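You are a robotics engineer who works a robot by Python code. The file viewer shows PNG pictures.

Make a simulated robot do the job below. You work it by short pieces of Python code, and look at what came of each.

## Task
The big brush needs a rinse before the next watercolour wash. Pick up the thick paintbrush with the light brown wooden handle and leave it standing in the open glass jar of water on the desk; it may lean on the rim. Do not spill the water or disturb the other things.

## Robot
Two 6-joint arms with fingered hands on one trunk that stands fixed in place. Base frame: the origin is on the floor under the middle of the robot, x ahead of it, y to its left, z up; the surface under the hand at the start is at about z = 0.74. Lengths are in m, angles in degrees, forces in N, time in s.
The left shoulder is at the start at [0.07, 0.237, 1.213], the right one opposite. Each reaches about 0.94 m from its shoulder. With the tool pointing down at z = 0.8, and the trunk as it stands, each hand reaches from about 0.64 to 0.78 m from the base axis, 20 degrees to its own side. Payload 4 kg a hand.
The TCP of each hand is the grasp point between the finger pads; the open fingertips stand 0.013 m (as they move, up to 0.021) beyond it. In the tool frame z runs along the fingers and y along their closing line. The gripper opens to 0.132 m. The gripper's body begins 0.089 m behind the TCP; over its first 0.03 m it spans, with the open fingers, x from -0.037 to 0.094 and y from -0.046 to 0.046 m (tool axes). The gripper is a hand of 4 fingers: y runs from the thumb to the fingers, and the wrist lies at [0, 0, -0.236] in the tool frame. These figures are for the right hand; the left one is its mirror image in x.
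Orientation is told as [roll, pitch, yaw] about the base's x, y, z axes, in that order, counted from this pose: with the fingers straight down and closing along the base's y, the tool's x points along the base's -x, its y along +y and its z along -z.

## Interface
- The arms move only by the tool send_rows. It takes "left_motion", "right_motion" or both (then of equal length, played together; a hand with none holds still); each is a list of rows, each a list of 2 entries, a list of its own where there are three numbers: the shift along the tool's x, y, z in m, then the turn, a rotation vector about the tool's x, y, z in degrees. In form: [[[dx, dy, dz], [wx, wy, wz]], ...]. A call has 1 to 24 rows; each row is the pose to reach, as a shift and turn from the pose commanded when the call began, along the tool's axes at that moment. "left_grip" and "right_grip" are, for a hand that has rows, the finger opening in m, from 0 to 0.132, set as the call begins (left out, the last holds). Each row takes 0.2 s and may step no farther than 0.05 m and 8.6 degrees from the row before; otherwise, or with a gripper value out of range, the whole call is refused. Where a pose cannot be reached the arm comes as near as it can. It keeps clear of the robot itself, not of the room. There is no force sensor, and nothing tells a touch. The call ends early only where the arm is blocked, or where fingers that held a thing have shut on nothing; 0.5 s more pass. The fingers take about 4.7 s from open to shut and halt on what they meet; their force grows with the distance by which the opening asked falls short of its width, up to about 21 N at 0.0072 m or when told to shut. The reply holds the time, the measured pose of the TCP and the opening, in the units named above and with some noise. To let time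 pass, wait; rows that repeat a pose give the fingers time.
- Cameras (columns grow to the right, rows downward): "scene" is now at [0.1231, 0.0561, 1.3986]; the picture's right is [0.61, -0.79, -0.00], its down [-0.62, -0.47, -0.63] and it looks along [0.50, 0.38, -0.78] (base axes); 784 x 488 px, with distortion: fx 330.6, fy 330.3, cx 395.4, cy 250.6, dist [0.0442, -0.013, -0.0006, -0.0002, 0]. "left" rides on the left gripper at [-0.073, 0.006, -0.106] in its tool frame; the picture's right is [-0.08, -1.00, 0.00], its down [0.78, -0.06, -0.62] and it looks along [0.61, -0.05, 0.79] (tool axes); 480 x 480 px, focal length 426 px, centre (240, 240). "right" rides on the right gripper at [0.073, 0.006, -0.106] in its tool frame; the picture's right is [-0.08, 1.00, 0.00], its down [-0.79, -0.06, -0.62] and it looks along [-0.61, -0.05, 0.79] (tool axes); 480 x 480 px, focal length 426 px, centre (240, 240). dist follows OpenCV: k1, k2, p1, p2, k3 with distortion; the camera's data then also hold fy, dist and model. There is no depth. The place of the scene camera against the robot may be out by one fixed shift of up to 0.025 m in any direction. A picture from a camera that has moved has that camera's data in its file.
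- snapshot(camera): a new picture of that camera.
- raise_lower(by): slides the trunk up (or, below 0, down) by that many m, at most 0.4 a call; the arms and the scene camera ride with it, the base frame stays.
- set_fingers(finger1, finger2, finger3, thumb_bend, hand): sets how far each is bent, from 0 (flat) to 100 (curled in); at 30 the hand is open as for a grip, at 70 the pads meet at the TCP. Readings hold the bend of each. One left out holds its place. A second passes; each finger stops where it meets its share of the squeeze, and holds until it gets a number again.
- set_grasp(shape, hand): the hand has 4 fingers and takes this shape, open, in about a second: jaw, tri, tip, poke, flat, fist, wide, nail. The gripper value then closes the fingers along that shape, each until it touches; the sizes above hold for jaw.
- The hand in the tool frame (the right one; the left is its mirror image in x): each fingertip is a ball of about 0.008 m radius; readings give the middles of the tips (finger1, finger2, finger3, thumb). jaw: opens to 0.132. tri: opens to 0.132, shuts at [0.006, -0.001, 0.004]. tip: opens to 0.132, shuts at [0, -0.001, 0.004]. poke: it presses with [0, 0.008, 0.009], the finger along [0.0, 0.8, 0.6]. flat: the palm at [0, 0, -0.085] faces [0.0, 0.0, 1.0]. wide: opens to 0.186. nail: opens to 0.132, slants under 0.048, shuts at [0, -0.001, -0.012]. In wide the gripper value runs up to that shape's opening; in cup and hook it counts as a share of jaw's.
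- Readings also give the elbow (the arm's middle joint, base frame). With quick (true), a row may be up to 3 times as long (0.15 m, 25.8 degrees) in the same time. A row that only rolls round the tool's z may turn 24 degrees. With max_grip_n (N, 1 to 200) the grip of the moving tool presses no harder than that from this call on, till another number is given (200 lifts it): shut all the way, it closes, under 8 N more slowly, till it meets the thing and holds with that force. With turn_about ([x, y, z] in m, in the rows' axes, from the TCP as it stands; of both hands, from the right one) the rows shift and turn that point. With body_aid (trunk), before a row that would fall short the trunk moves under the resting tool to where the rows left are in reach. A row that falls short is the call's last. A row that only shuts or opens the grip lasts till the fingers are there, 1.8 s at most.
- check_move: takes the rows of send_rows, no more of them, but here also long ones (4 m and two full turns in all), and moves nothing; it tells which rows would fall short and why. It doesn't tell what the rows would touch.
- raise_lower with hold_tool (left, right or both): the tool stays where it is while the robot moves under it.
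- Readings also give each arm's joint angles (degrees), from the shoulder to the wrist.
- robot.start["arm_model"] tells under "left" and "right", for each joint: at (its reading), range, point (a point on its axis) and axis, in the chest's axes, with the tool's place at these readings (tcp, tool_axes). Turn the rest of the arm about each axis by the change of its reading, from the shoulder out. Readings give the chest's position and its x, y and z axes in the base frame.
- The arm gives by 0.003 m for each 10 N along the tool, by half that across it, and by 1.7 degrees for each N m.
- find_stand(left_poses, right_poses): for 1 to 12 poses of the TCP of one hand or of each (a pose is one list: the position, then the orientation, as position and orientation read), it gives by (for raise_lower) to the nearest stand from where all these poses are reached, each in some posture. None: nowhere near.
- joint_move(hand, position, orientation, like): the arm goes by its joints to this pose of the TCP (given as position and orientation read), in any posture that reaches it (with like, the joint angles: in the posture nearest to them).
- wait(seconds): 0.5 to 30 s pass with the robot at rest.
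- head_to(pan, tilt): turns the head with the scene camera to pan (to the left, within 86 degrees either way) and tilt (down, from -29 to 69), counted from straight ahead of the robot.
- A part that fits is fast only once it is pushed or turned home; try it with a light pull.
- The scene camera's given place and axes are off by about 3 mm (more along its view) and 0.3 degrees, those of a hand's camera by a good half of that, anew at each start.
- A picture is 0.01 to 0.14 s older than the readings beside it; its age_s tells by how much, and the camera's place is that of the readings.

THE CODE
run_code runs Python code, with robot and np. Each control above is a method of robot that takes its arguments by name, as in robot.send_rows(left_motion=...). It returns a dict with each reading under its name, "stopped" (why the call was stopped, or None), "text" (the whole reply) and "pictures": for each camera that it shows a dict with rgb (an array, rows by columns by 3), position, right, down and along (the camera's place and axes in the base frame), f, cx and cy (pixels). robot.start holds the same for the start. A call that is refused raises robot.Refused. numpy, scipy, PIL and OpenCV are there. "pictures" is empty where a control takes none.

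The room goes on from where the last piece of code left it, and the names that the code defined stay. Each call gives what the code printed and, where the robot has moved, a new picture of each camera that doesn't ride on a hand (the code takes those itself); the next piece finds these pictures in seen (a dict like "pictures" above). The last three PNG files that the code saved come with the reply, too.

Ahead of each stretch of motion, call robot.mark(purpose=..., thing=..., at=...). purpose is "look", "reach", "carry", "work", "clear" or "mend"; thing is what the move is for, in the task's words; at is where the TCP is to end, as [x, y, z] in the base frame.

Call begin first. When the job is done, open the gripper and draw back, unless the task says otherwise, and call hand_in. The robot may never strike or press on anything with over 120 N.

Request:
begin()

```text
The code runs in /workdir/runs/start0.
time_s: 0.0
left_position: [0.2252, 0.3398, 1.2414]
left_orientation: [0.0, -0.1, 0.0]
left_gripper_width: 0.1317
left_shape: jaw
left_bend: [30.0, 30.0, 30.0, 30.0]
left_fingertips: [[-0.0231, 0.0737, 0.0046], [0.0005, 0.074, 0.0054], [0.023, 0.074, 0.005], [0.0002, -0.0757, 0.0039]]
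left_joint angles: [42.6, 131.3, 0.0, 135.4, -33.8, 97.4, -57.3]
left_elbow: [-0.0644, 0.505, 1.4071]
right_position: [0.6654, 0.0242, 1.2402]
right_orientation: [0.0, 0.0, 0.0]
right_gripper_width: 0.1319
right_shape: jaw
right_bend: [30.0, 30.0, 30.0, 30.0]
right_fingertips: [[0.0234, 0.0735, 0.0054], [-0.0005, 0.0747, 0.0053], [-0.0235, 0.0737, 0.0045], [0.0004, -0.0751, 0.0037]]
right_joint angles: [110.9, -21.9, 0.0, 5.9, 8.4, -115.2, -65.8]
right_elbow: [0.3708, -0.1057, 1.3583]
trunk travel left (down, up): [-0.695, 0.245]
chest position: [0.0008, 0.0011, 1.2125]
chest axes: [[1.0, 0.0003, -0.0003], [-0.0003, 1.0, -0.0001], [0.0003, 0.0001, 1.0]]
head pan, tilt: [37.5, 51.0]
at 0 s; pictures: scene
```

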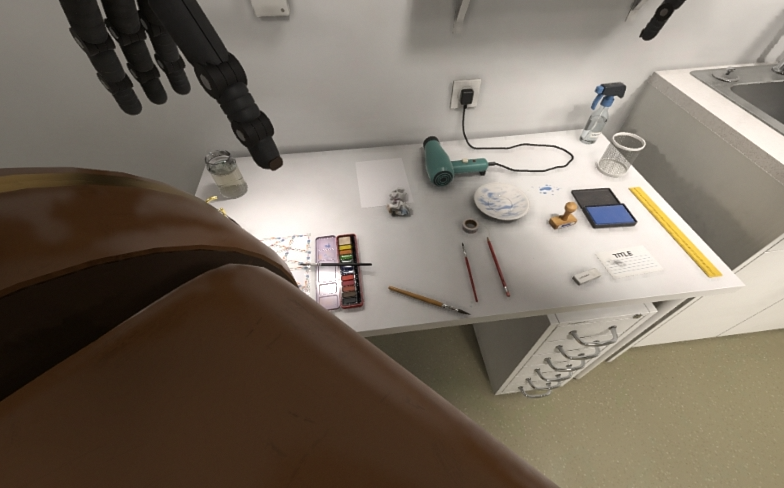

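```python
import numpy as np, cv2
from PIL import Image
s=robot.start
print(s.keys())
for k,v in s.items():
    if k not in('pictures','text'): print(k,v)
for c,p in s['pictures'].items():
    print(c,{k:v for k,v in p.items() if k!='rgb'})
p=s['pictures']['scene']
Image.fromarray(p['rgb']).resize((1568,976),Image.LANCZOS).save('scene.png')
for c in ['left','right']:
    r=robot.snapshot(camera=c)
    q=r['pictures'][c]
    print({k:v for k,v in q.items() if k!='rgb'})
    Image.fromarray(q['rgb']).resize((960,960),Image.LANCZOS).save(c+'.png')
    globals()['pic0_'+c]=q
```

```text
dict_keys(['stopped', 'text', 'time_s', 'left_position', 'left_orientation', 'left_gripper_width', 'left_shape', 'left_bend', 'left_fingertips', 'left_joint angles', 'left_elbow', 'right_position', 'right_orientation', 'right_gripper_width', 'right_shape', 'right_bend', 'right_fingertips', 'right_joint angles', 'right_elbow', 'trunk travel left (down, up)', 'chest position', 'chest axes', 'head pan, tilt', 'pictures', 'arm_model'])
stopped None
time_s 0.0
left_position [0.2252, 0.3398, 1.2414]
left_orientation [0.0, -0.1, 0.0]
left_gripper_width 0.1317
left_shape jaw
left_bend [30.0, 30.0, 30.0, 30.0]
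left_fingertips [[-0.0231, 0.0737, 0.0046], [0.0005, 0.074, 0.0054], [0.023, 0.074, 0.005], [0.0002, -0.0757, 0.0039]]
left_joint angles [42.6, 131.3, 0.0, 135.4, -33.8, 97.4, -57.3]
left_elbow [-0.0644, 0.505, 1.4071]
right_position [0.6654, 0.0242, 1.2402]
right_orientation [0.0, 0.0, 0.0]
right_gripper_width 0.1319
right_shape jaw
right_bend [30.0, 30.0, 30.0, 30.0]
right_fingertips [[0.0234, 0.0735, 0.0054], [-0.0005, 0.0747, 0.0053], [-0.0235, 0.0737, 0.0045], [0.0004, -0.0751, 0.0037]]
right_joint angles [110.9, -21.9, 0.0, 5.9, 8.4, -115.2, -65.8]
right_elbow [0.3708, -0.1057, 1.3583]
trunk travel left (down, up) [-0.695, 0.245]
chest position [0.0008, 0.0011, 1.2125]
chest axes [[1.0, 0.0003, -0.0003], [-0.0003, 1.0, -0.0001], [0.0003, 0.0001, 1.0]]
head pan, tilt [37.5, 51.0]
arm_model {'left': {'at': [42.63, 131.34, 0.0, 135.44, -33.84, 97.4, -57.34], 'range': [[-66.0, 170.0], [-23.0, 147.0], [0.0, 0.0], [2.0, 144.0], [-164.0, 164.0], [-115.0, 115.0], [-172.0, 172.0]], 'point': [[0.0697, 0.1636, 0.0003], [0.0697, 0.2366, 0.0003], [0.0216, 0.3173, 0.0526], [-0.0677, 0.5056, 0.1957], [0.0301, 0.4636, 0.2355], [0.2241, 0.3393, 0.2655], [0.2241, 0.3393, 0.2105]], 'axis': [[0.0, -1.0, -0.0001], [0.7356, -0.0001, 0.6774], [0.0, 0.0, 0.0], [0.5086, 0.6607, -0.5522], [-0.835, 0.5349, -0.1291], [0.5394, 0.842, 0.0], [-0.0002, 0.0001, 1.0]], 'slides': [False, False, False, False, False, False, False], 'tcp': [0.2241, 0.3393, 0.0292], 'tool_axes': [[-1.0, -0.0002, -0.0002], [-0.0002, 1.0, -0.0001], [0.0002, -0.0001, -1.0]]}, 'right': {'at': [110.89, -21.88, 0.0, 5.9, 8.45, -115.17, -65.83], 'range': [[-66.0, 170.0], [-23.0, 147.0], [0.0, 0.0], [2.0, 144.0], [-164.0, 164.0], [-115.0, 115.0], [-172.0, 172.0]], 'point': [[0.0697, -0.1639, 0.0002], [0.0697, -0.2369, 0.0002],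 [0.1629, -0.1968, 0.0359], [0.3692, -0.1034, 0.1482], [0.4733, -0.0616, 0.1667], [0.6651, 0.0244, 0.2655], [0.6651, 0.0245, 0.2105]], 'axis': [[0.0, -1.0, -0.0001], [0.3569, 0.0001, -0.9341], [0.0, 0.0, 0.0], [0.3481, -0.928, 0.1329], [0.8256, 0.3706, 0.4255], [0.4096, -0.9123, -0.0001], [0.0002, 0.0002, -1.0]], 'slides': [False, False, False, False, False, False, False], 'tcp': [0.6652, 0.0245, 0.0292], 'tool_axes': [[-1.0, -0.0002, -0.0002], [-0.0002, 1.0, 0.0002], [0.0002, 0.0002, -1.0]]}}
scene {'position': array([0.1231, 0.0561, 1.3986]), 'right': array([ 6.095e-01, -7.928e-01, -1.000e-04]), 'down': array([-0.6166, -0.474 , -0.6286]), 'along': array([ 0.4984,  0.3832, -0.7777]), 'f': 330.6, 'cx': 395.4, 'cy': 250.6, 'fy': 330.3, 'dist': array([ 0.0442, -0.013 , -0.0006, -0.0002,  0.    ]), 'model': 'radial', 'age_s': 0.033}
right {'position': array([0.5933, 0.0318, 1.3469]), 'right': array([ 7.66e-02,  9.97e-01, -2.00e-04]), 'down': array([ 0.7849, -0.0602,  0.6167]), 'along': array([ 0.6149, -0.0474, -0.7872]), 'f': 425.5, 'cx': 240.0, 'cy': 240.0, 'age_s': 0.049}
left {'position': array([0.2977, 0.3464, 1.3473]), 'right': array([ 7.620e-02, -9.971e-01,  8.000e-04]), 'down': array([-0.7841, -0.0593,  0.6177]), 'along': array([-0.6159, -0.0477, -0.7863]), 'f': 425.5, 'cx': 240.0, 'cy': 240.0, 'age_s': 0.051}
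{'position': array([0.2977, 0.3464, 1.3473]), 'right': array([ 7.620e-02, -9.971e-01,  8.000e-04]), 'down': array([-0.7841, -0.0593,  0.6177]), 'along': array([-0.6159, -0.0477, -0.7863]), 'f': 425.5, 'cx': 240.0, 'cy': 240.0, 'age_s': 0.051}
{'position': array([0.5933, 0.0318, 1.3469]), 'right': array([ 7.66e-02,  9.97e-01, -2.00e-04]), 'down': array([ 0.7849, -0.0602,  0.6167]), 'along': array([ 0.6149, -0.0474, -0.7872]), 'f': 425.5, 'cx': 240.0, 'cy': 240.0, 'age_s': 0.049}
at 0 s; pictures: scene.png, left.png, right.png
```

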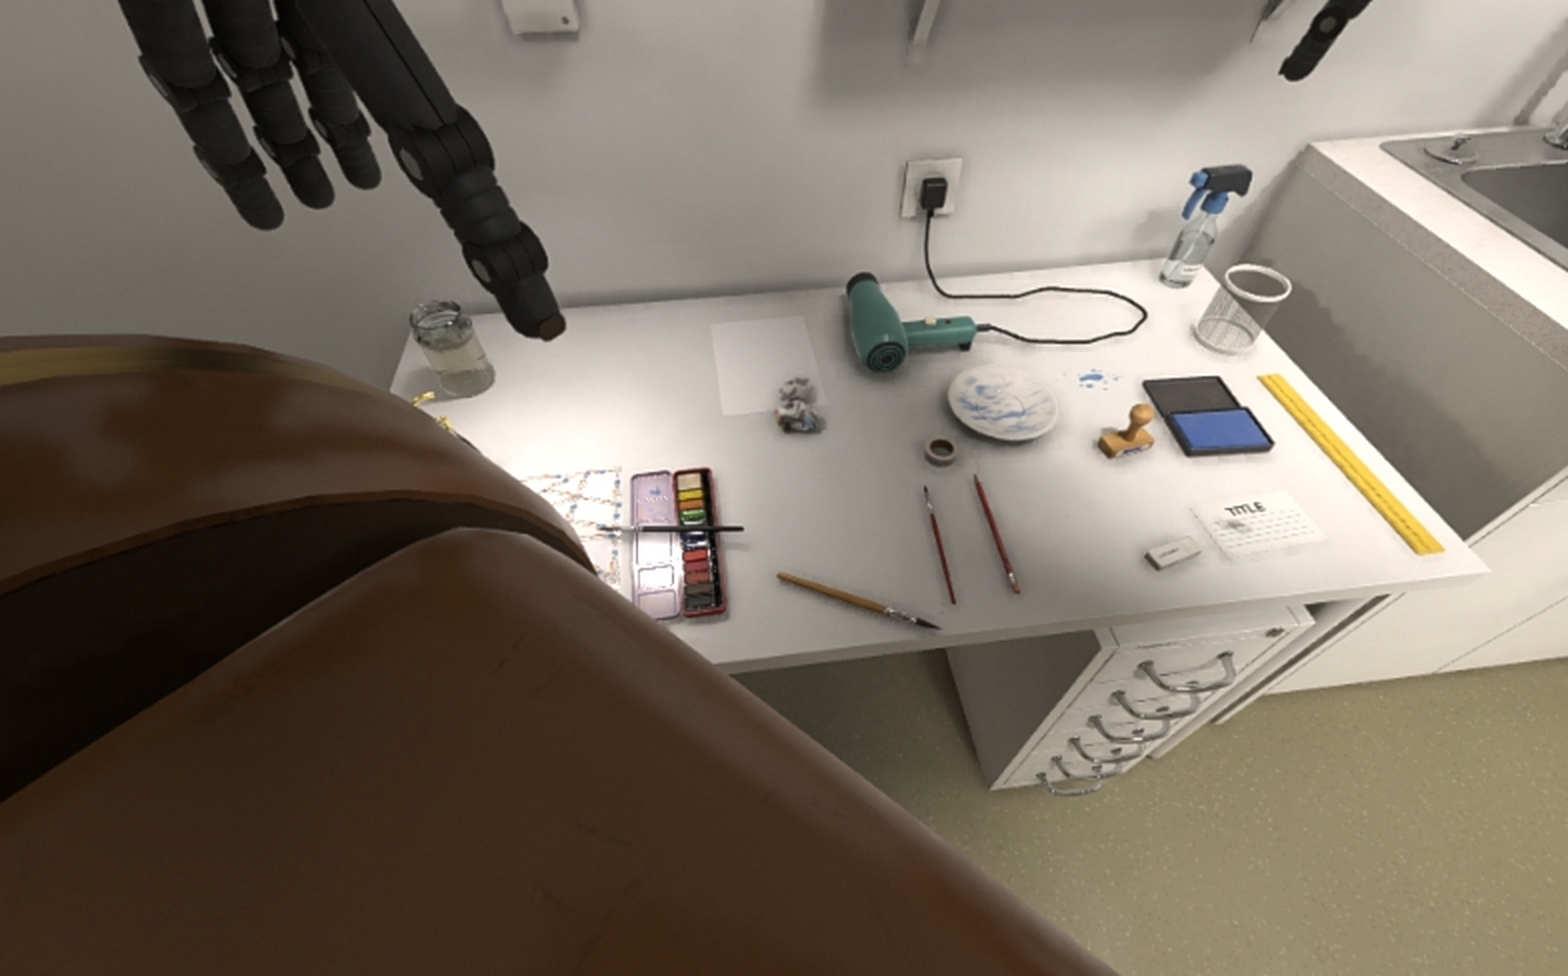

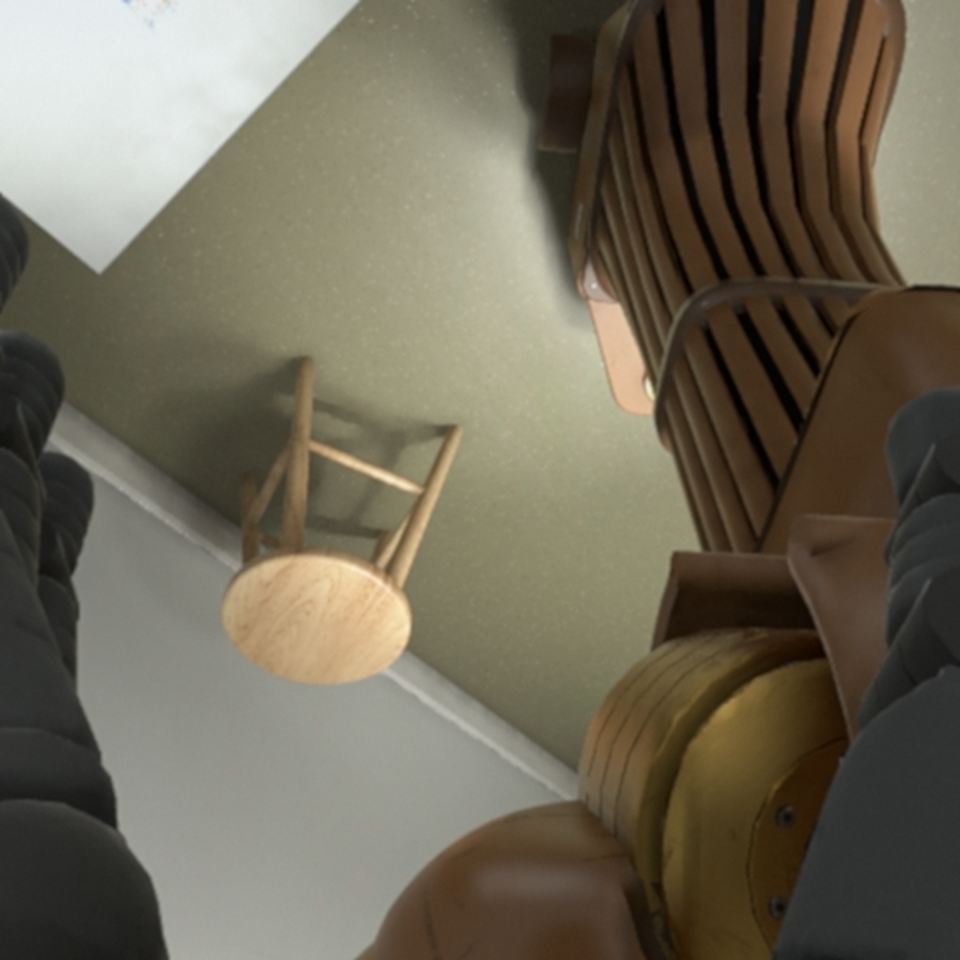

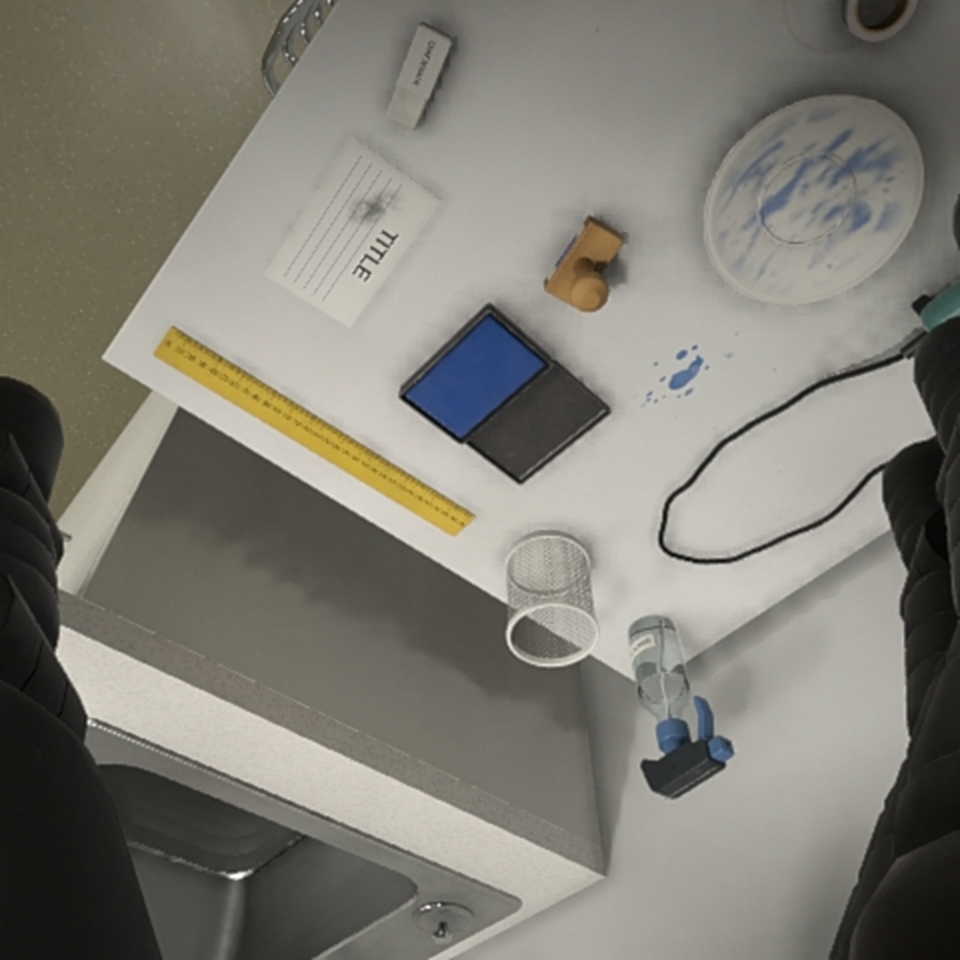

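```python
from scipy.spatial.transform import Rotation as Rot
def ray(p,u,v):
    if 'dist' in p:
        K=np.array([[p['f'],0,p['cx']],[0,p.get('fy',p['f']),p['cy']],[0,0,1]])
        x,y=cv2.undistortPoints(np.array([[[u,v]]],float),K,np.array(p['dist']))[0,0]
    else:
        x,y=(u-p['cx'])/p['f'],(v-p['cy'])/p['f']
    d=x*np.array(p['right'])+y*np.array(p['down'])+np.array(p['along'])
    return np.array(p['position']),d/np.linalg.norm(d)
def onz(p,u,v,z):
    o,d=ray(p,u,v); return o+d*(z-o[2])/d[2]
def proj(p,X):
    X=np.atleast_2d(X)-p['position']
    c=np.stack([X@p['right'],X@p['down'],X@p['along']],1)
    K=np.array([[p['f'],0,p['cx']],[0,p.get('fy',p['f']),p['cy']],[0,0,1]])
    return cv2.projectPoints(c,np.zeros(3),np.zeros(3),K,np.array(p.get('dist',np.zeros(5))))[0][:,0]
def tri(*rs):
    A=np.zeros((3,3));b=np.zeros(3)
    for o,d in rs:
        M=np.eye(3)-np.outer(d,d);A+=M;b+=M@o
    X=np.linalg.solve(A,b)
    return X,[np.linalg.norm(np.cross(X-o,d)) for o,d in rs]
def crop(p,x0,y0,x1,y1,k,name,grid=10):
    im=cv2.resize(np.ascontiguousarray(p['rgb'][y0:y1,x0:x1]),None,fx=k,fy=k,interpolation=cv2.INTER_CUBIC)
    if grid:
        for x in range((x0//grid+1)*grid,x1,grid):
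            X=int((x-x0+.5)*k); cv2.line(im,(X,0),(X,8),(255,0,0),1); cv2.putText(im,str(x),(X-12,20),0,.4,(255,0,0),1)
        for y in range((y0//grid+1)*grid,y1,grid):
            Y=int((y-y0+.5)*k); cv2.line(im,(0,Y),(8,Y),(255,0,0),1); cv2.putText(im,str(y),(10,Y+4),0,.4,(255,0,0),1)
    Image.fromarray(im).save(name)
np.set_printoptions(precision=4,suppress=True)
S0=s['pictures']['scene']
crop(S0,375,270,485,330,10,'a.png')
crop(S0,185,135,275,235,10,'b.png')
R0=pic0_right
for n,a,b in [('desk corner',(745,286),(52,178.5)),('blot',(546,190.5),(342,187.5)),('ruler',(721.5,275),(77,176)),('card',(663,269.5),(133,137))]:
    print(n,tri(ray(S0,*a),ray(R0,*b)),onz(S0,*a,.74),onz(R0,*b,.74))
for n,a in dict(butt=(389,288),tip=(470,314),jarbase=(234,189),edge1=(360,332),edge2=(745,286),back=(280,154),back2=(590,129),left1=(195,194),left2=(207,163)).items():
    print(n,onz(S0,*a,.745))
print(onz(pic0_left,50,136,.74),onz(pic0_left,180,0,.74),onz(pic0_left,0,96,.74))
```

```text
desk corner (array([ 0.8991, -0.2883,  0.7771]), [np.float64(0.007459368324167166), np.float64(0.007459368324167099)]) [ 0.9498 -0.318   0.74  ] [ 0.9172 -0.3001  0.74  ]
blot (array([0.9435, 0.1603, 0.7827]), [np.float64(0.001500089977077684), np.float64(0.0015000899770777694)]) [0.9996 0.166  0.74  ] [0.9704 0.1717 0.74  ]
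ruler (array([ 0.8926, -0.2429,  0.7859]), [np.float64(0.00611985089296188), np.float64(0.006119850892961813)]) [ 0.9535 -0.2727  0.74  ] [ 0.9158 -0.2581  0.74  ]
card (array([ 0.8379, -0.144 ,  0.7832]), [np.float64(0.004935193288310872), np.float64(0.00493519328831093)]) [ 0.8895 -0.1636  0.74  ] [ 0.8562 -0.152   0.74  ]
butt [0.444  0.3217 0.745 ]
tip [0.4998 0.1392 0.745 ]
jarbase [0.437  0.8987 0.745 ]
edge1 [0.3207 0.3024 0.745 ]
edge2 [ 0.9435 -0.3151  0.745 ]
back [0.6348 0.9284 0.745 ]
back2 [1.3977 0.17   0.745 ]
left1 [0.3552 0.9671 0.745 ]
left2 [0.4611 1.0698 0.745 ]
[0.0009 0.6133 0.74  ] [0.199 0.414 0.74 ] [0.0577 0.6725 0.74  ]
at 0 s; pictures: a.png, b.png
```

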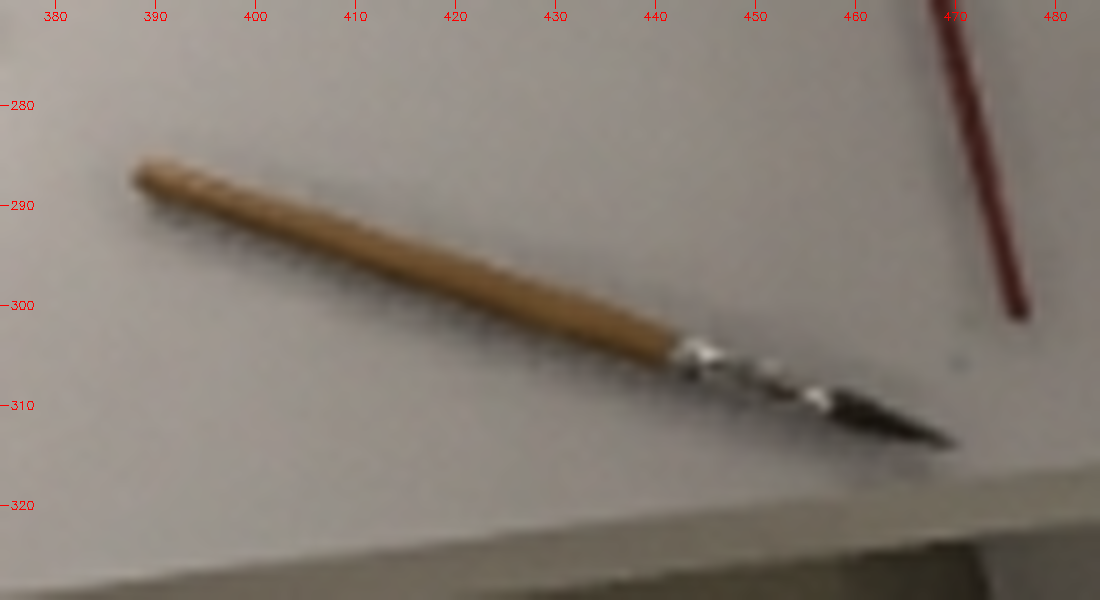

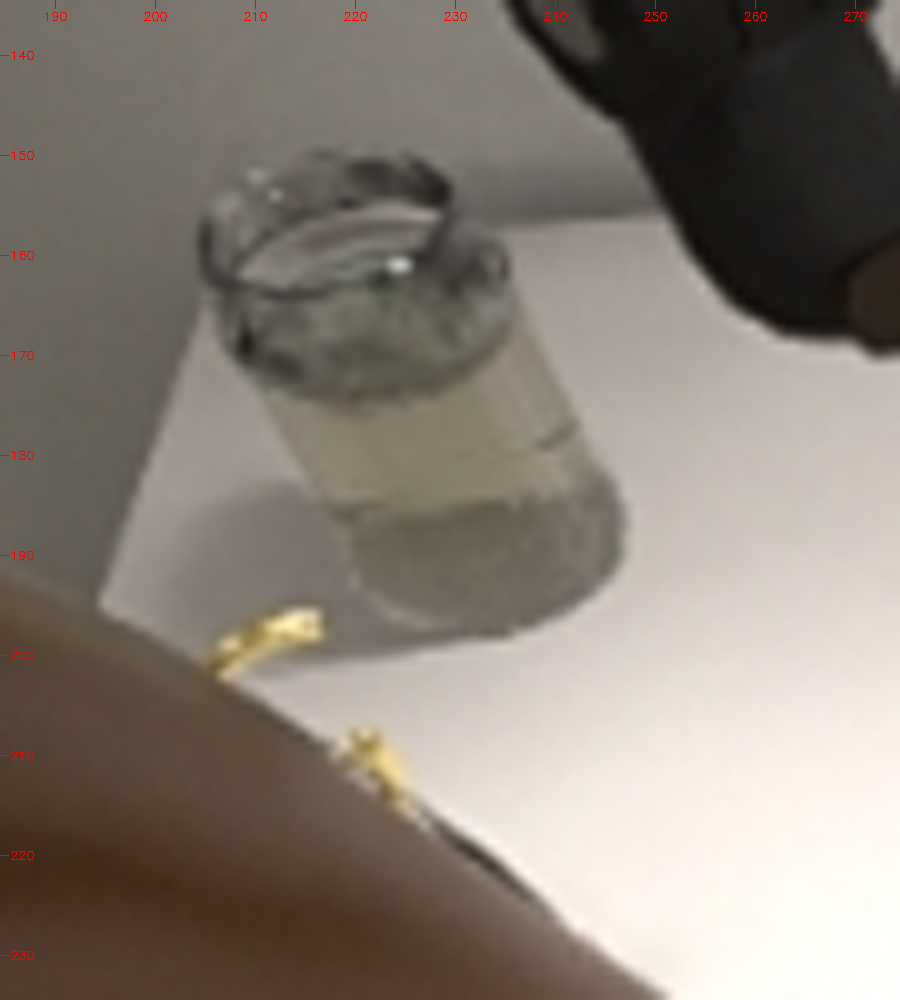

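```python
from scipy.optimize import least_squares
from scipy.spatial.transform import Slerp
R_0=np.diag([-1.,1,-1])
def rpy2R(o): return Rot.from_euler('xyz',o,degrees=True).as_matrix()@R_0
def R2rpy(R): return Rot.from_matrix(R@R_0.T).as_euler('xyz',degrees=True)
AM=s['arm_model']['left']; CH=np.array([0,0,1.2125])
def fk(q,ch=CH):
    p=np.array(AM['tcp']);R=np.array(AM['tool_axes']).T
    pts=np.array(AM['point']).copy()
    for i in range(6,-1,-1):
        a=np.array(AM['axis'][i])
        if np.linalg.norm(a)<.5: continue
        Q=Rot.from_rotvec(a/np.linalg.norm(a)*np.radians(q[i]-AM['at'][i])).as_matrix();c=np.array(AM['point'][i])
        p=c+Q@(p-c);R=Q@R
        pts[i+1:]=c+(pts[i+1:]-c)@Q.T
    return p+ch,R,pts+ch
idx=[0,1,3,4,5,6]
def ik(p,R,q0,ch=CH):
    lo=np.array(AM['range'])[idx,0];hi=np.array(AM['range'])[idx,1]
    def f(x):
        q=np.zeros(7);q[idx]=x
        a,b,_=fk(q,ch)
        return np.r_[a-p,0.2*Rot.from_matrix(b@R.T).as_rotvec()]
    r=least_squares(f,np.clip(np.array(q0)[idx],lo+1e-3,hi-1e-3),bounds=(lo,hi))
    q=np.zeros(7);q[idx]=r.x
    return q,np.linalg.norm(r.fun)
# scene shift for table z=.74
pairs=[((745,286),(52,178.5)),((546,190.5),(342,187.5)),((721.5,275),(77,176)),((663,269.5),(133,137))]
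for zt in (.73,.74,.75):
    def f(sh):
        P=dict(S0);P['position']=S0['position']+sh
        return np.concatenate([(onz(P,*a,zt)-onz(R0,*b,zt))[:2] for a,b in pairs]+[[sum(onz(P,375,329.5,zt)[:2])-.614]*2])
    r=least_squares(f,np.zeros(3));print(zt,r.x,r.fun)
    P=dict(S0);P['position']=S0['position']+r.x
    b=onz(P,233.5,188.5,zt);o,d=ray(P,217,156.8)
    t=(b-o)[:2]@d[:2]/(d[:2]@d[:2]);print(' jar',b,o+t*d,' brush',onz(P,388,287,zt+.005),onz(P,470,314,zt+.005))
q0=np.array(s['left_joint angles']);p0=np.array(s['left_position'])
q=q0
for t in np.linspace(0,1,9):
    q,e=ik(p0+(np.array([.44,.28,.88])-p0)*t,rpy2R([0,0,107*t]),q);print(q.round(0),round(e,4),fk(q)[2][3])
q,e=ik(np.array([.44,.28,.74]),rpy2R([0,0,107]),q);print(q.round(0),round(e,4),fk(q)[2][3]);qg=q
def Rjar(az,el):
    az,el=np.radians([az,el])
    z=np.array([np.cos(az)*np.cos(el),np.sin(az)*np.cos(el),-np.sin(el)])
    y=np.array([-np.sin(az),np.cos(az),0]);return np.stack([np.cross(y,z),y,z],1)
for az in (45,60,75,90,107):
  for el in (0,20):
    q,e=ik(np.array([.42,.88,.90]),Rjar(az,el),qg);print(az,el,q.round(0),round(e,4),fk(q)[2][3])
```

```text
0.73 [-0.0214  0.0088 -0.0148] [-0.0001 -0.0008 -0.0047 -0.      0.0051  0.0014  0.0021  0.0018 -0.0012
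 -0.0012]
 jar [0.4161 0.9109 0.73  ] [0.4149 0.9114 0.8403]  brush [0.421  0.3321 0.735 ] [0.4756 0.1475 0.735 ]
0.74 [-0.0136  0.0083 -0.0152] [-0.0001 -0.0009 -0.0047  0.      0.0049  0.0013  0.002   0.0017 -0.0011
 -0.0011]
 jar [0.4189 0.8968 0.74  ] [0.4176 0.8973 0.8485]  brush [0.4237 0.3272 0.745 ] [0.4774 0.1456 0.745 ]
0.75 [-0.0058  0.0078 -0.0157] [-0.0001 -0.0009 -0.0046  0.      0.0048  0.0012  0.0019  0.0016 -0.001
 -0.001 ]
 jar [0.4216 0.8827 0.75  ] [0.4204 0.8832 0.8568]  brush [0.4263 0.3224 0.755 ] [0.4791 0.1437 0.755 ]
[ 42. 131.   0. 135. -34.  97. -57.] 0.0 [-0.0666  0.5061  1.4083]
[ 36. 126.   0. 140. -41.  91. -39.] 0.0 [-0.0298  0.5255  1.4027]
[ 27. 125.   0. 142. -48.  83. -22.] 0.0 [0.0053 0.5304 1.4101]
[ 15. 129.   0. 143. -53.  71.  -9.] 0.0 [0.0428 0.5156 1.4384]
[  1. 137.   0. 142. -56.  56.   4.] 0.0 [0.0949 0.482  1.4747]
[-12. 146.   0. 140. -56.  41.  17.] 0.0 [0.1611 0.4372 1.4971]
[-22. 147.   0. 136. -61.  33.  33.] 0.0099 [0.2121 0.4317 1.4794]
[-32. 147.   0. 132. -66.  25.  48.] 0.0232 [0.2537 0.4317 1.4526]
[-40. 147.   0. 127. -69.  17.  62.] 0.039 [0.2879 0.4317 1.4219]
[ -64.  147.    0.  118. -164.    6.  151.] 0.0616 [0.353  0.4317 1.3182]
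45 0 [ -66.  114.    0.   78. -164.   60.   59.] 0.1142 [0.2161 0.5638 1.2438]
45 20 [ -31.   85.    0.   68. -164.   21.    3.] 0.069 [0.0801 0.5936 1.1694]
60 0 [ -66.  113.    0.   80. -164.   66.   62.] 0.0699 [0.2124 0.5655 1.2422]
60 20 [ -46.   98.    0.   79. -164.   47.   32.] 0.0437 [0.1265 0.5916 1.2247]
75 0 [ -66.  112.    0.   81. -164.   70.   63.] 0.0351 [0.2078 0.5677 1.2401]
75 20 [ -53.  103.    0.   81. -164.   57.   48.] 0.0039 [0.1542 0.5855 1.2368]
90 0 [ -66.  115.    0.   81. -155.   73.   62.] 0.0428 [0.2193 0.5621 1.2453]
90 20 [ -66.  118.    0.   75. -139.   60.   54.] 0.0011 [0.2368 0.5527 1.253 ]
107 0 [ -66.  120.    0.   77. -135.   73.   58.] 0.0669 [0.2481 0.5457 1.2581]
107 20 [ -66.  122.    0.   70.   60.  -62. -131.] 0.0281 [0.2578 0.5392 1.2624]
at 0 s; pictures: none, as the robot has not moved
```

```python
rng=np.random.default_rng(0)
def allik(p,R,ch=CH,n=40):
    out=[];rg=np.array(AM['range'])
    for i in range(n):
        q,e=ik(np.array(p),R,rng.uniform(rg[:,0],rg[:,1]),ch)
        if e<1e-3 and not any(abs(q-o).max()<3 for o in out): out.append(q)
    return out
print('start');[print(q.round(0),fk(q)[2][3]) for q in allik(p0,rpy2R([0,0,0]))]
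for z in (.74,.88,1.0):
  print('grasp',z);[print(q.round(0),fk(q)[2][3]) for q in allik([.435,.29,z],rpy2R([0,0,107]))]
for az in (45,60,75,90):
    print('jar',az);[print(q.round(0),fk(q)[2][3]) for q in allik([.42,.895,.9],Rjar(az,0))]
def rows_to(pc,Rc,poses):
    return [[(Rc.T@(np.array(p)-pc)).tolist(),np.degrees(Rot.from_matrix(Rc.T@R).as_rotvec()).tolist()] for p,R in poses]
r=robot.check_move(left_motion=rows_to(p0,rpy2R([0,0,0]),[([.435,.29,.88],rpy2R([0,0,107])),([.435,.29,.75],rpy2R([0,0,107]))]));print(r['text'])
```

```text
start
[ 42. 131.   0. 135. -34.  97. -57.] [-0.0666  0.5061  1.4083]
[ 42. 131.   0. 135. 146. -97. 123.] [-0.0667  0.5061  1.4083]
grasp 0.74
[   2.   12.    0.  113.   13. -114. -158.] [0.1118 0.3122 0.8636]
grasp 0.88
grasp 1.0
jar 45
[-40.  76.   0.  70. 120.  45.  71.] [0.0378 0.5841 1.1252]
[ -40.   76.    0.   70.  -60.  -45. -109.] [0.0378 0.5841 1.1252]
jar 60
[-27.  69.   0.  74. 138.  51.  43.] [0.0393 0.5721 1.0865]
[ -27.   69.    0.   74.  -42.  -51. -137.] [0.0393 0.5721 1.0865]
jar 75
[-11.  60.   0.  71. 142.  60.  23.] [0.0651 0.5464 1.03  ]
[ -11.   60.    0.   71.  -38.  -60. -157.] [0.0651 0.5464 1.03  ]
jar 90
[  5.  51.   0.  62. 137.  69.  13.] [0.1222 0.5143 0.9902]
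[   5.   51.    0.   62.  -43.  -69. -167.] [0.1222 0.5143 0.9902]
left hand would fall short: row 1, 2 (row 1: joint 2 at its end (1 is at the shoulder); short by 0.119 m and 30.0 degrees; the last pose is in reach with the trunk moved by 0.05 m; with body_aid the robot looks for a place from which the rows are in reach)
left fingertips at the last pose, as now bent (base frame): [[0.357, 0.29, 0.745], [0.363, 0.268, 0.745], [0.37, 0.246, 0.745], [0.507, 0.312, 0.746]]
at 0 s; pictures: scene
```

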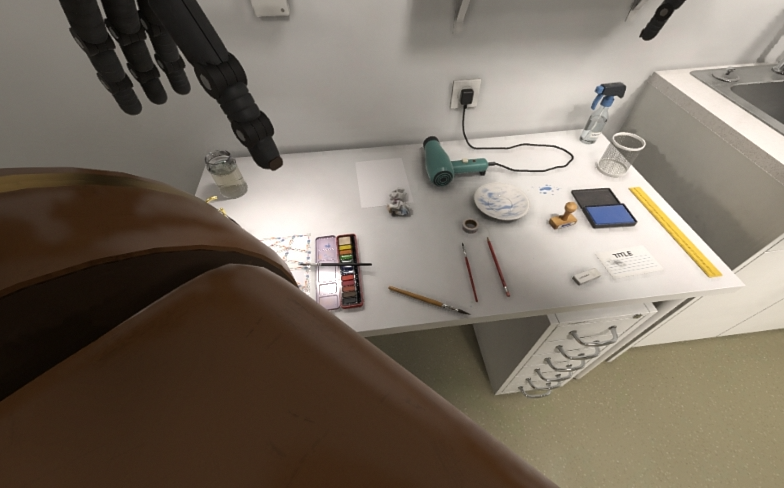

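```python
for dz in (.10,.13):
    ch=CH+[0,0,dz]
    print('dz',dz)
    for z in (.84,.74):
        print(z,[q.round(0) for q in allik([.436,.285,z],rpy2R([0,0,106.5]),ch,25)])
    for az in (50,60,70):
      for z in (.89,1.06):
        print('jar',az,z,ik(np.array([.419,.897,z]),Rjar(az,0),[-27,69,0,74,-42,-51,-137],ch))
ch=CH+[0,0,.12]
qp,e=ik(np.array([.436,.285,.84]),rpy2R([0,0,106.5]),[2,12,0,113,13,-114,-158],ch);print(qp,e)
a=fk(q0,ch)[0];b=fk(qp,ch)[0]
for t in np.linspace(0,1,11):
    p,R,pts=fk(q0+(qp-q0)*t,ch)
    print(round(t,1),p,'z',R[:,2],'elb',pts[3],'wr',pts[5],round(np.linalg.norm(np.cross(p-a,(b-a)/np.linalg.norm(b-a))),3))
print(robot.find_stand(left_poses=[[.436,.285,.84,0,0,106.5],[.436,.285,.735,0,0,106.5],[.419,.897,.89]+list(R2rpy(Rjar(60,0.5))),[.419,.897,1.06]+list(R2rpy(Rjar(60,0.5)))])['text'])
```

```text
dz 0.1
0.84 [array([   2.,   11.,    0.,  113.,   12., -115., -159.])]
0.74 [array([  -1.,    8.,    0.,  100.,    8.,  -98., -162.])]
jar 50 0.89 (array([  -8.1023,   50.7995,    0.    ,   45.9205,  -95.9111,  -33.8615,
       -105.6959]), np.float64(5.03619448064993e-10))
jar 50 1.06 (array([ -53.2997,   89.9877,    0.    ,   73.9935,  -39.647 ,  -58.7693,
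       -108.625 ]), np.float64(0.021484018670857263))
jar 60 0.89 (array([  -5.131 ,   48.6801,    0.    ,   48.8513,  -76.9874,  -38.4046,
       -126.4098]), np.float64(7.596744932573194e-13))
jar 60 1.06 (array([ -47.9902,   89.9872,    0.    ,   78.7258,  -25.4939,  -62.598 ,
       -122.7999]), np.float64(0.012052060335435502))
jar 70 0.89 (array([   0.7464,   45.784 ,    0.    ,   47.6878,  -67.4926,  -44.8911,
       -139.3611]), np.float64(1.228418593259447e-10))
jar 70 1.06 (array([ -33.9213,   82.1893,    0.    ,   81.0449,  -20.4355,  -65.0819,
       -141.1671]), np.float64(2.162233349105624e-11))
dz 0.13
0.84 [array([   1.,   10.,    0.,  109.,   11., -110., -160.])]
0.74 [array([  -1.,    8.,    0.,   95.,    8.,  -93., -163.])]
jar 50 0.89 (array([   0.4341,   46.5252,    0.    ,   33.5201, -113.4536,  -34.7853,
        -93.7542]), np.float64(4.082943867831384e-12))
jar 50 1.06 (array([ -55.3693,   89.9875,    0.    ,   74.4452,  -39.6652,  -57.1071,
       -107.2593]), np.float64(0.00503255920898055))
jar 60 0.89 (array([   1.9863,   44.6855,    0.    ,   37.6521,  -91.526 ,  -37.1297,
       -116.27  ]), np.float64(9.842554259465797e-12))
jar 60 1.06 (array([ -39.8026,   81.3328,    0.    ,   77.8222,  -32.2283,  -56.9049,
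       -129.1111]), np.float64(2.145815190735133e-09))
jar 70 0.89 (array([   7.49  ,   42.1549,    0.    ,   36.0521,  -80.0883,  -42.5859,
       -130.127 ]), np.float64(6.60155798107463e-10))
jar 70 1.06 (array([ -22.8432,   70.3421,    0.    ,   77.0442,  -30.5146,  -60.2887,
       -148.9707]), np.float64(3.4180691311898647e-10))
[   0.9537   10.4276    0.      110.6662   11.2042 -111.2703 -159.5626] 8.770697499467733e-15
0.0 [0.2242 0.3392 1.3618] z [-0.0002 -0.0016 -1.    ] elb [-0.0675  0.5058  1.5281] wr [0.2243 0.3395 1.5981] 0.0
0.1 [0.3032 0.2604 1.3707] z [ 0.1761 -0.448  -0.8765] elb [-0.0146  0.5493  1.4893] wr [0.2616 0.3662 1.5779] 0.108
0.2 [0.37   0.2026 1.4212] z [ 0.2945 -0.7927 -0.5337] elb [0.036  0.5791 1.4377] wr [0.3004 0.3899 1.5474] 0.208
0.3 [0.4366 0.1945 1.4871] z [ 0.4148 -0.9062 -0.0817] elb [0.0809 0.5936 1.3758] wr [0.3386 0.4087 1.5065] 0.285
0.4 [0.5106 0.2422 1.5293] z [ 0.5775 -0.7547  0.3113] elb [0.117  0.5923 1.3071] wr [0.3741 0.4206 1.4558] 0.344
0.5 [0.5867 0.3271 1.512 ] z [ 0.7707 -0.4098  0.488 ] elb [0.1423 0.5752 1.2354] wr [0.4046 0.424  1.3967] 0.393
0.6 [0.6475 0.414  1.4196] z [ 0.9281 -0.015   0.372 ] elb [0.1557 0.5431 1.1653] wr [0.4282 0.4176 1.3317] 0.423
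0.7 [0.6706 0.4657 1.2647] z [0.9611 0.276  0.0049] elb [0.1573 0.4975 1.1011] wr [0.4435 0.4005 1.2635] 0.406
0.8 [0.6401 0.4583 1.0855] z [ 0.806   0.364  -0.4669] elb [0.1482 0.4402 1.0468] wr [0.4496 0.3723 1.1958] 0.323
0.9 [0.556  0.3909 0.9306] z [ 0.4619  0.243  -0.853 ] elb [0.1304 0.374  1.0059] wr [0.4468 0.3335 1.1322] 0.177
1.0 [0.436 0.285 0.84 ] z [ 0. -0. -1.] elb [0.1069 0.3016 0.9809] wr [0.436  0.285  1.0763] 0.0
by: None
at 0 s; pictures: scene
```

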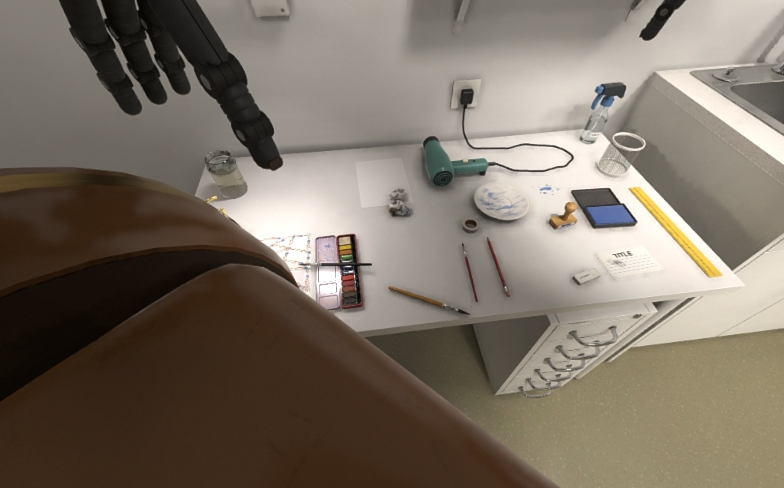

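```python
def fs(*P): return robot.find_stand(left_poses=[[float(x) for x in list(p)+list(R2rpy(R))] for p,R in P])['text']
Rg=rpy2R([0,0,106.5])
for z in (.735,.75,.80,.84,.9): print('g',z,fs(([.436,.285,z],Rg)))
for az in (60,70,80):
    for z in (.89,.95,1.04): print(az,z,fs(([.419,.897,z],Rjar(az,1))),fs(([.419,.897,z],Rjar(az,15))))
```

```text
g 0.735 by: 0.0
g 0.75 by: 0.1
g 0.8 by: 0.1
g 0.84 by: 0.1
g 0.9 by: 0.2
60 0.89 by: 0.0 by: 0.1
60 0.95 by: 0.1 by: 0.1
60 1.04 by: -0.5 by: 0.2
70 0.89 by: 0.0 by: 0.0
70 0.95 by: 0.0 by: 0.1
70 1.04 by: 0.1 by: 0.2
80 0.89 by: -0.1 by: 0.0
80 0.95 by: 0.0 by: 0.0
80 1.04 by: 0.1 by: 0.1
at 0 s; pictures: scene
```

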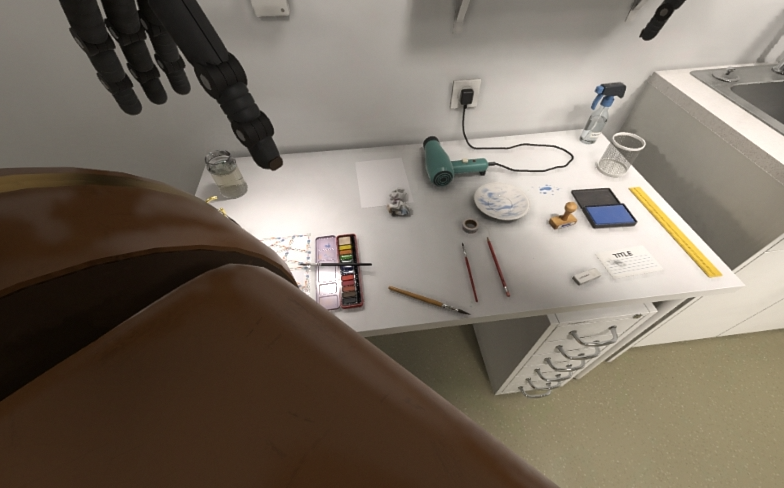

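```python
robot.mark(purpose="reach",thing="thick paintbrush with the light brown wooden handle",at=[.436,.285,.84])
r=robot.raise_lower(by=0.12);print(r['stopped'],r['chest position'])
try:
    r=robot.joint_move(hand='left',position=[.436,.285,.84],orientation=[0,0,106.5],like=[float(x) for x in qp]);print(r['text'])
    r=robot.set_grasp(shape='nail',hand='left');print(r['text'])
    r=robot.snapshot(camera='left');L1=r['pictures']['left']
    Image.fromarray(L1['rgb']).resize((960,960),Image.LANCZOS).save('left.png')
except robot.Refused as e: print('refused',e)
```

```text
None [0.001, 0.0009, 1.3311]
refused it found no way there; nothing moved
at 2 s; pictures: scene
```

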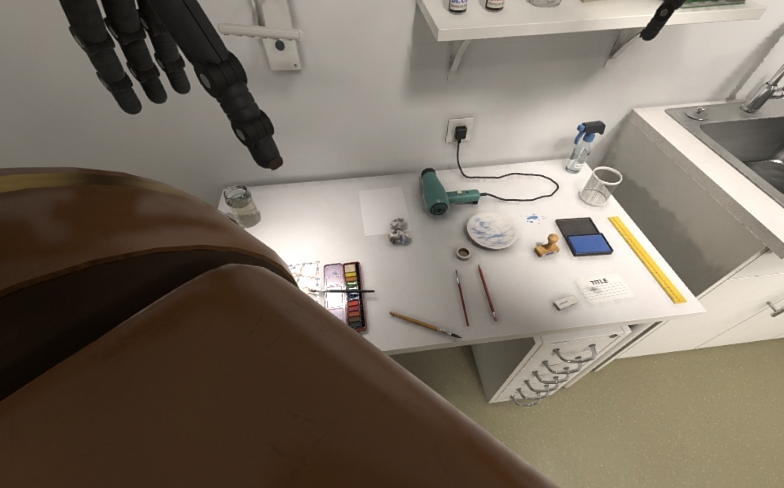

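```python
S1=seen['scene']
r=robot.snapshot(camera='right');R1=r['pictures']['right'];print(r['text'])
qs=np.array(r['left_joint angles']);ch=np.array([0,0,r['chest position'][2]])
print('fixture',tri(ray(S0,282.5,9.5),ray(S1,295,64)))
print('butt',tri(ray(S0,388,287),ray(S1,389,313)),'corner',tri(ray(S0,745,286),ray(S1,705,311)))
crop(S1,200,0,330,90,8,'a.png')
from scipy.optimize import minimize
def seg(qa,qb,n=13):
    F=[fk(qa+(qb-qa)*t,ch) for t in np.linspace(0,1,n)]
    P=np.array([f[0] for f in F]);a,b=P[0],P[-1]
    u=(b-a);t=np.clip((P-a)@u/(u@u),0,1)
    dev=np.linalg.norm(P-a-t[:,None]*u,axis=1).max()
    return P,dev,np.linalg.norm(np.diff(P,axis=0),axis=1).sum(),F
def cost(x):
    q=np.zeros(7);q[idx]=x
    P1,d1,l1,F1=seg(qs,q);P2,d2,l2,F2=seg(q,qp,7)
    c=l1+l2+0.002*(abs(q-qs).sum()+abs(qp-q).sum())+30*max(0,d1-.17)+30*max(0,d2-.17)
    P=np.r_[P1,P2]
    c+=30*max(0,.25-P[:,1].min())+30*max(0,.84-P[:-1,2].min())+30*max(0,.92-P1[:,2].min())
    return c
for x0 in ([-10,15,90,10,-30,-160],[-35,25,120,0,-30,-150]):
    o=minimize(cost,x0,method='Powell',bounds=[(-60,60),(5,55),(40,140),(-100,100),(-110,-25),(-168,-60)],options=dict(maxfev=1200))
    q=np.zeros(7);q[idx]=o.x;print(q.round(1),o.fun)
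    P,d,l,F=seg(qs,q);print(d,l,seg(q,qp)[1:3])
    for f in F[::2]: print(f[0],f[1][:,2],f[2][3],f[2][5])
```

```text
taken
Traceback (most recent call last):
  File "code8", line 4, in <module>
    qs=np.array(r['left_joint angles']);ch=np.array([0,0,r['chest position'][2]])
                ~^^^^^^^^^^^^^^^^^^^^^
KeyError: 'left_joint angles'
at 2 s; pictures: none, as the robot has not moved
```

```python
qs=q0.copy();ch=np.array([0,0,1.332])
print('fixture',tri(ray(S0,282.5,9.5),ray(S1,295,64)))
print('butt',tri(ray(S0,388,287),ray(S1,389,313)),'corner',tri(ray(S0,745,286),ray(S1,705,311)))
crop(S1,200,0,330,90,8,'a.png')
from scipy.optimize import minimize
def seg(qa,qb,n=13):
    F=[fk(qa+(qb-qa)*t,ch) for t in np.linspace(0,1,n)]
    P=np.array([f[0] for f in F]);a,b=P[0],P[-1]
    u=(b-a);t=np.clip((P-a)@u/(u@u),0,1)
    dev=np.linalg.norm(P-a-t[:,None]*u,axis=1).max()
    return P,dev,np.linalg.norm(np.diff(P,axis=0),axis=1).sum(),F
def cost(x):
    q=np.zeros(7);q[idx]=x
    P1,d1,l1,F1=seg(qs,q);P2,d2,l2,F2=seg(q,qp,7)
    c=l1+l2+0.002*(abs(q-qs).sum()+abs(qp-q).sum())+30*max(0,d1-.17)+30*max(0,d2-.17)
    P=np.r_[P1,P2]
    c+=30*max(0,.25-P[:,1].min())+30*max(0,.84-P[:-1,2].min())+30*max(0,.92-P1[:,2].min())
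    return c
for x0 in ([-10,15,90,10,-30,-160],[-35,25,120,0,-30,-150]):
    o=minimize(cost,x0,method='SLSQP',bounds=[(-60,60),(5,55),(40,140),(-100,100),(-110,-25),(-168,-60)],options=dict(maxiter=60,eps=.1))
    q=np.zeros(7);q[idx]=o.x;print(q.round(1),o.fun)
    P,d,l,F=seg(qs,q);print(d,l,seg(q,qp)[1:3])
    for f in F[::2]: print(f[0],f[1][:,2],f[2][3],f[2][5])
```

```text
fixture (array([0.7112, 0.8449, 1.1348]), [np.float64(0.00012765882124766786), np.float64(0.00012765882124763237)])
butt (array([0.4282, 0.3111, 0.779 ]), [np.float64(0.00018152480535416846), np.float64(0.00018152480535408184)]) corner (array([ 0.9293, -0.3072,  0.7569]), [np.float64(0.0013732844243819285), np.float64(0.0013732844243818927)])
[  25.1   30.9    0.   109.   -81.8  -25.1 -159.3] 2.673514879047876
0.16203503177755654 0.6138996383157118 (np.float64(0.16999968661965154), np.float64(0.7775456580238747))
[0.2242 0.3392 1.3613] [-0.0002 -0.0016 -1.    ] [-0.0675  0.5058  1.5276] [0.2243 0.3395 1.5976]
[0.343  0.2944 1.3743] [ 0.3261 -0.3628 -0.873 ] [-0.0014  0.5625  1.467 ] [0.2659 0.3801 1.5806]
[0.4415 0.257  1.4239] [ 0.5371 -0.6669 -0.5165] [0.0655 0.5916 1.3902] [0.3146 0.4146 1.546 ]
[0.5188 0.256  1.4863] [ 0.6428 -0.7653 -0.0329] [0.1266 0.5907 1.3037] [0.3669 0.4368 1.4941]
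[0.5788 0.2989 1.5271] [ 0.6784 -0.6008  0.4229] [0.1763 0.5597 1.2154] [0.4185 0.4408 1.4272]
[0.6226 0.3691 1.5181] [ 0.6691 -0.2247  0.7084] [0.2109 0.5014 1.1338] [0.4645 0.4222 1.3508]
[0.6457 0.4347 1.4499] [0.6148 0.2377 0.752 ] [0.2286 0.4206 1.0671] [0.5004 0.3785 1.2722]
[  48.9   12.     0.    96.2  -60.3  -25.  -150. ] 2.864902672626714
0.16932896363764294 0.7227197903183611 (np.float64(0.1695971202485455), np.float64(0.869089718867993))
[0.2242 0.3392 1.3613] [-0.0002 -0.0016 -1.    ] [-0.0675  0.5058  1.5276] [0.2243 0.3395 1.5976]
[0.3397 0.2832 1.4037] [ 0.3524 -0.466  -0.8116] [0.0019 0.5702 1.4487] [0.2565 0.3932 1.5956]
[0.4256 0.25   1.497 ] [ 0.5101 -0.7978 -0.3214] [0.0851 0.5949 1.3612] [0.3051 0.4385 1.573 ]
[0.4916 0.2701 1.5951] [ 0.5179 -0.8134  0.265 ] [0.1723 0.5768 1.276 ] [0.3692 0.4623 1.5325]
[0.5589 0.3328 1.6485] [ 0.4902 -0.5072  0.7088] [0.2527 0.5182 1.2033] [0.443  0.4527 1.4811]
[0.6398 0.3935 1.6301] [ 0.5227 -0.0368  0.8517] [0.3162 0.426  1.1512] [0.5163 0.4022 1.4288]
[0.7247 0.4001 1.5469] [0.6311 0.3819 0.6752] [0.3543 0.3112 1.1252] [0.5755 0.3099 1.3874]
at 2 s; pictures: a.png
```

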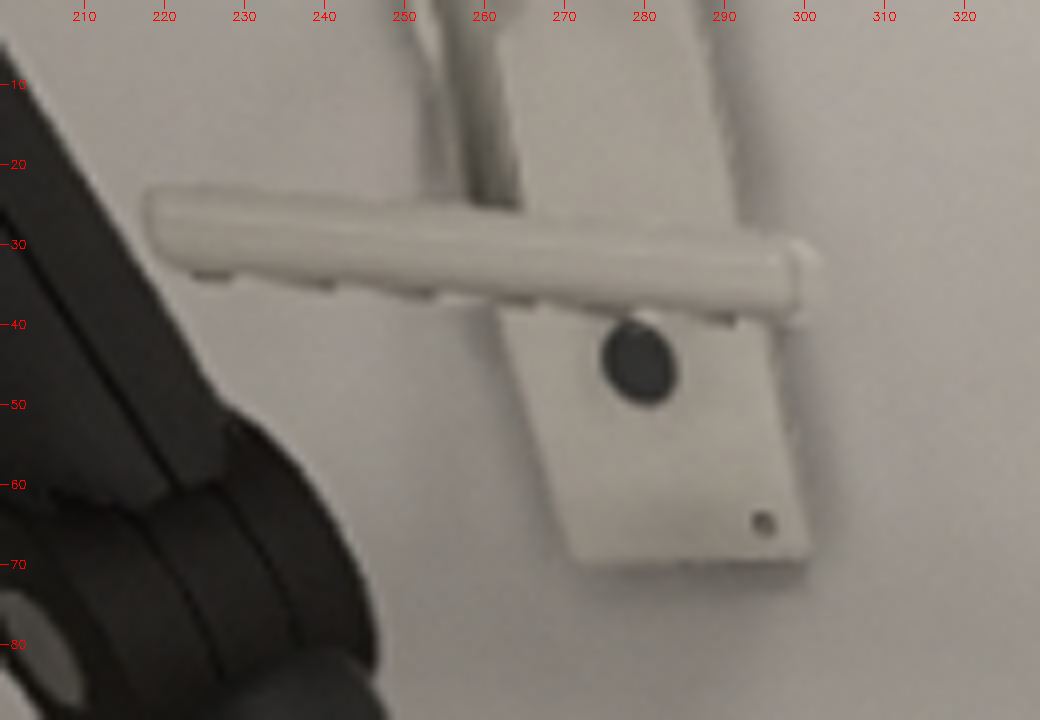

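```python
robot.mark(purpose="look",thing="free room above the desk and the glass jar",at=[.225,.34,1.361])
r=robot.head_to(pan=55,tilt=25);print(r['text'])
S2=robot.snapshot(camera='scene')['pictures']['scene']
print({k:v for k,v in S2.items() if k!='rgb'},S1['position'])
Image.fromarray(S2['rgb']).resize((1568,976),Image.LANCZOS).save('scene.png')
```

```text
time_s: 3.2
left_position: [0.2242, 0.3396, 1.3616]
left_orientation: [0.0, -0.1, 0.0]
left_gripper_width: 0.1317
left_shape: jaw
left_bend: [30.0, 30.0, 30.0, 30.0]
left_fingertips: [[-0.0231, 0.0737, 0.0046], [0.0005, 0.074, 0.0054], [0.023, 0.074, 0.005], [0.0002, -0.0757, 0.0039]]
left_joint angles: [42.6, 131.3, 0.0, 135.5, -33.8, 97.3, -57.3]
left_elbow: [-0.0673, 0.5033, 1.5314]
right_position: [0.6657, 0.0242, 1.3605]
right_orientation: [0.0, 0.0, 0.0]
right_gripper_width: 0.1319
right_shape: jaw
right_bend: [30.0, 30.0, 30.0, 30.0]
right_fingertips: [[0.0234, 0.0735, 0.0054], [-0.0005, 0.0747, 0.0053], [-0.0235, 0.0737, 0.0045], [0.0004, -0.0751, 0.0037]]
right_joint angles: [110.9, -21.9, 0.0, 5.8, 8.4, -115.1, -65.9]
right_elbow: [0.368, -0.1013, 1.4789]
trunk travel left (down, up): [-0.815, 0.125]
chest position: [-0.0004, -0.0005, 1.3324]
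chest axes: [[1.0, 0.0003, -0.0004], [-0.0003, 1.0, 0.0], [0.0004, 0.0, 1.0]]
head pan, tilt: [55.1, 25.1]
{'position': array([0.1162, 0.0942, 1.5666]), 'right': array([ 0.8201, -0.5722, -0.0003]), 'down': array([-0.2429, -0.3477, -0.9056]), 'along': array([ 0.5181,  0.7427, -0.4242]), 'f': 330.6, 'cx': 395.4, 'cy': 250.6, 'fy': 330.3, 'dist': array([ 0.0442, -0.013 , -0.0006, -0.0002,  0.    ]), 'model': 'radial', 'age_s': 0.039} [0.1235 0.0565 1.5176]
at 3 s; pictures: scene, scene.png
```

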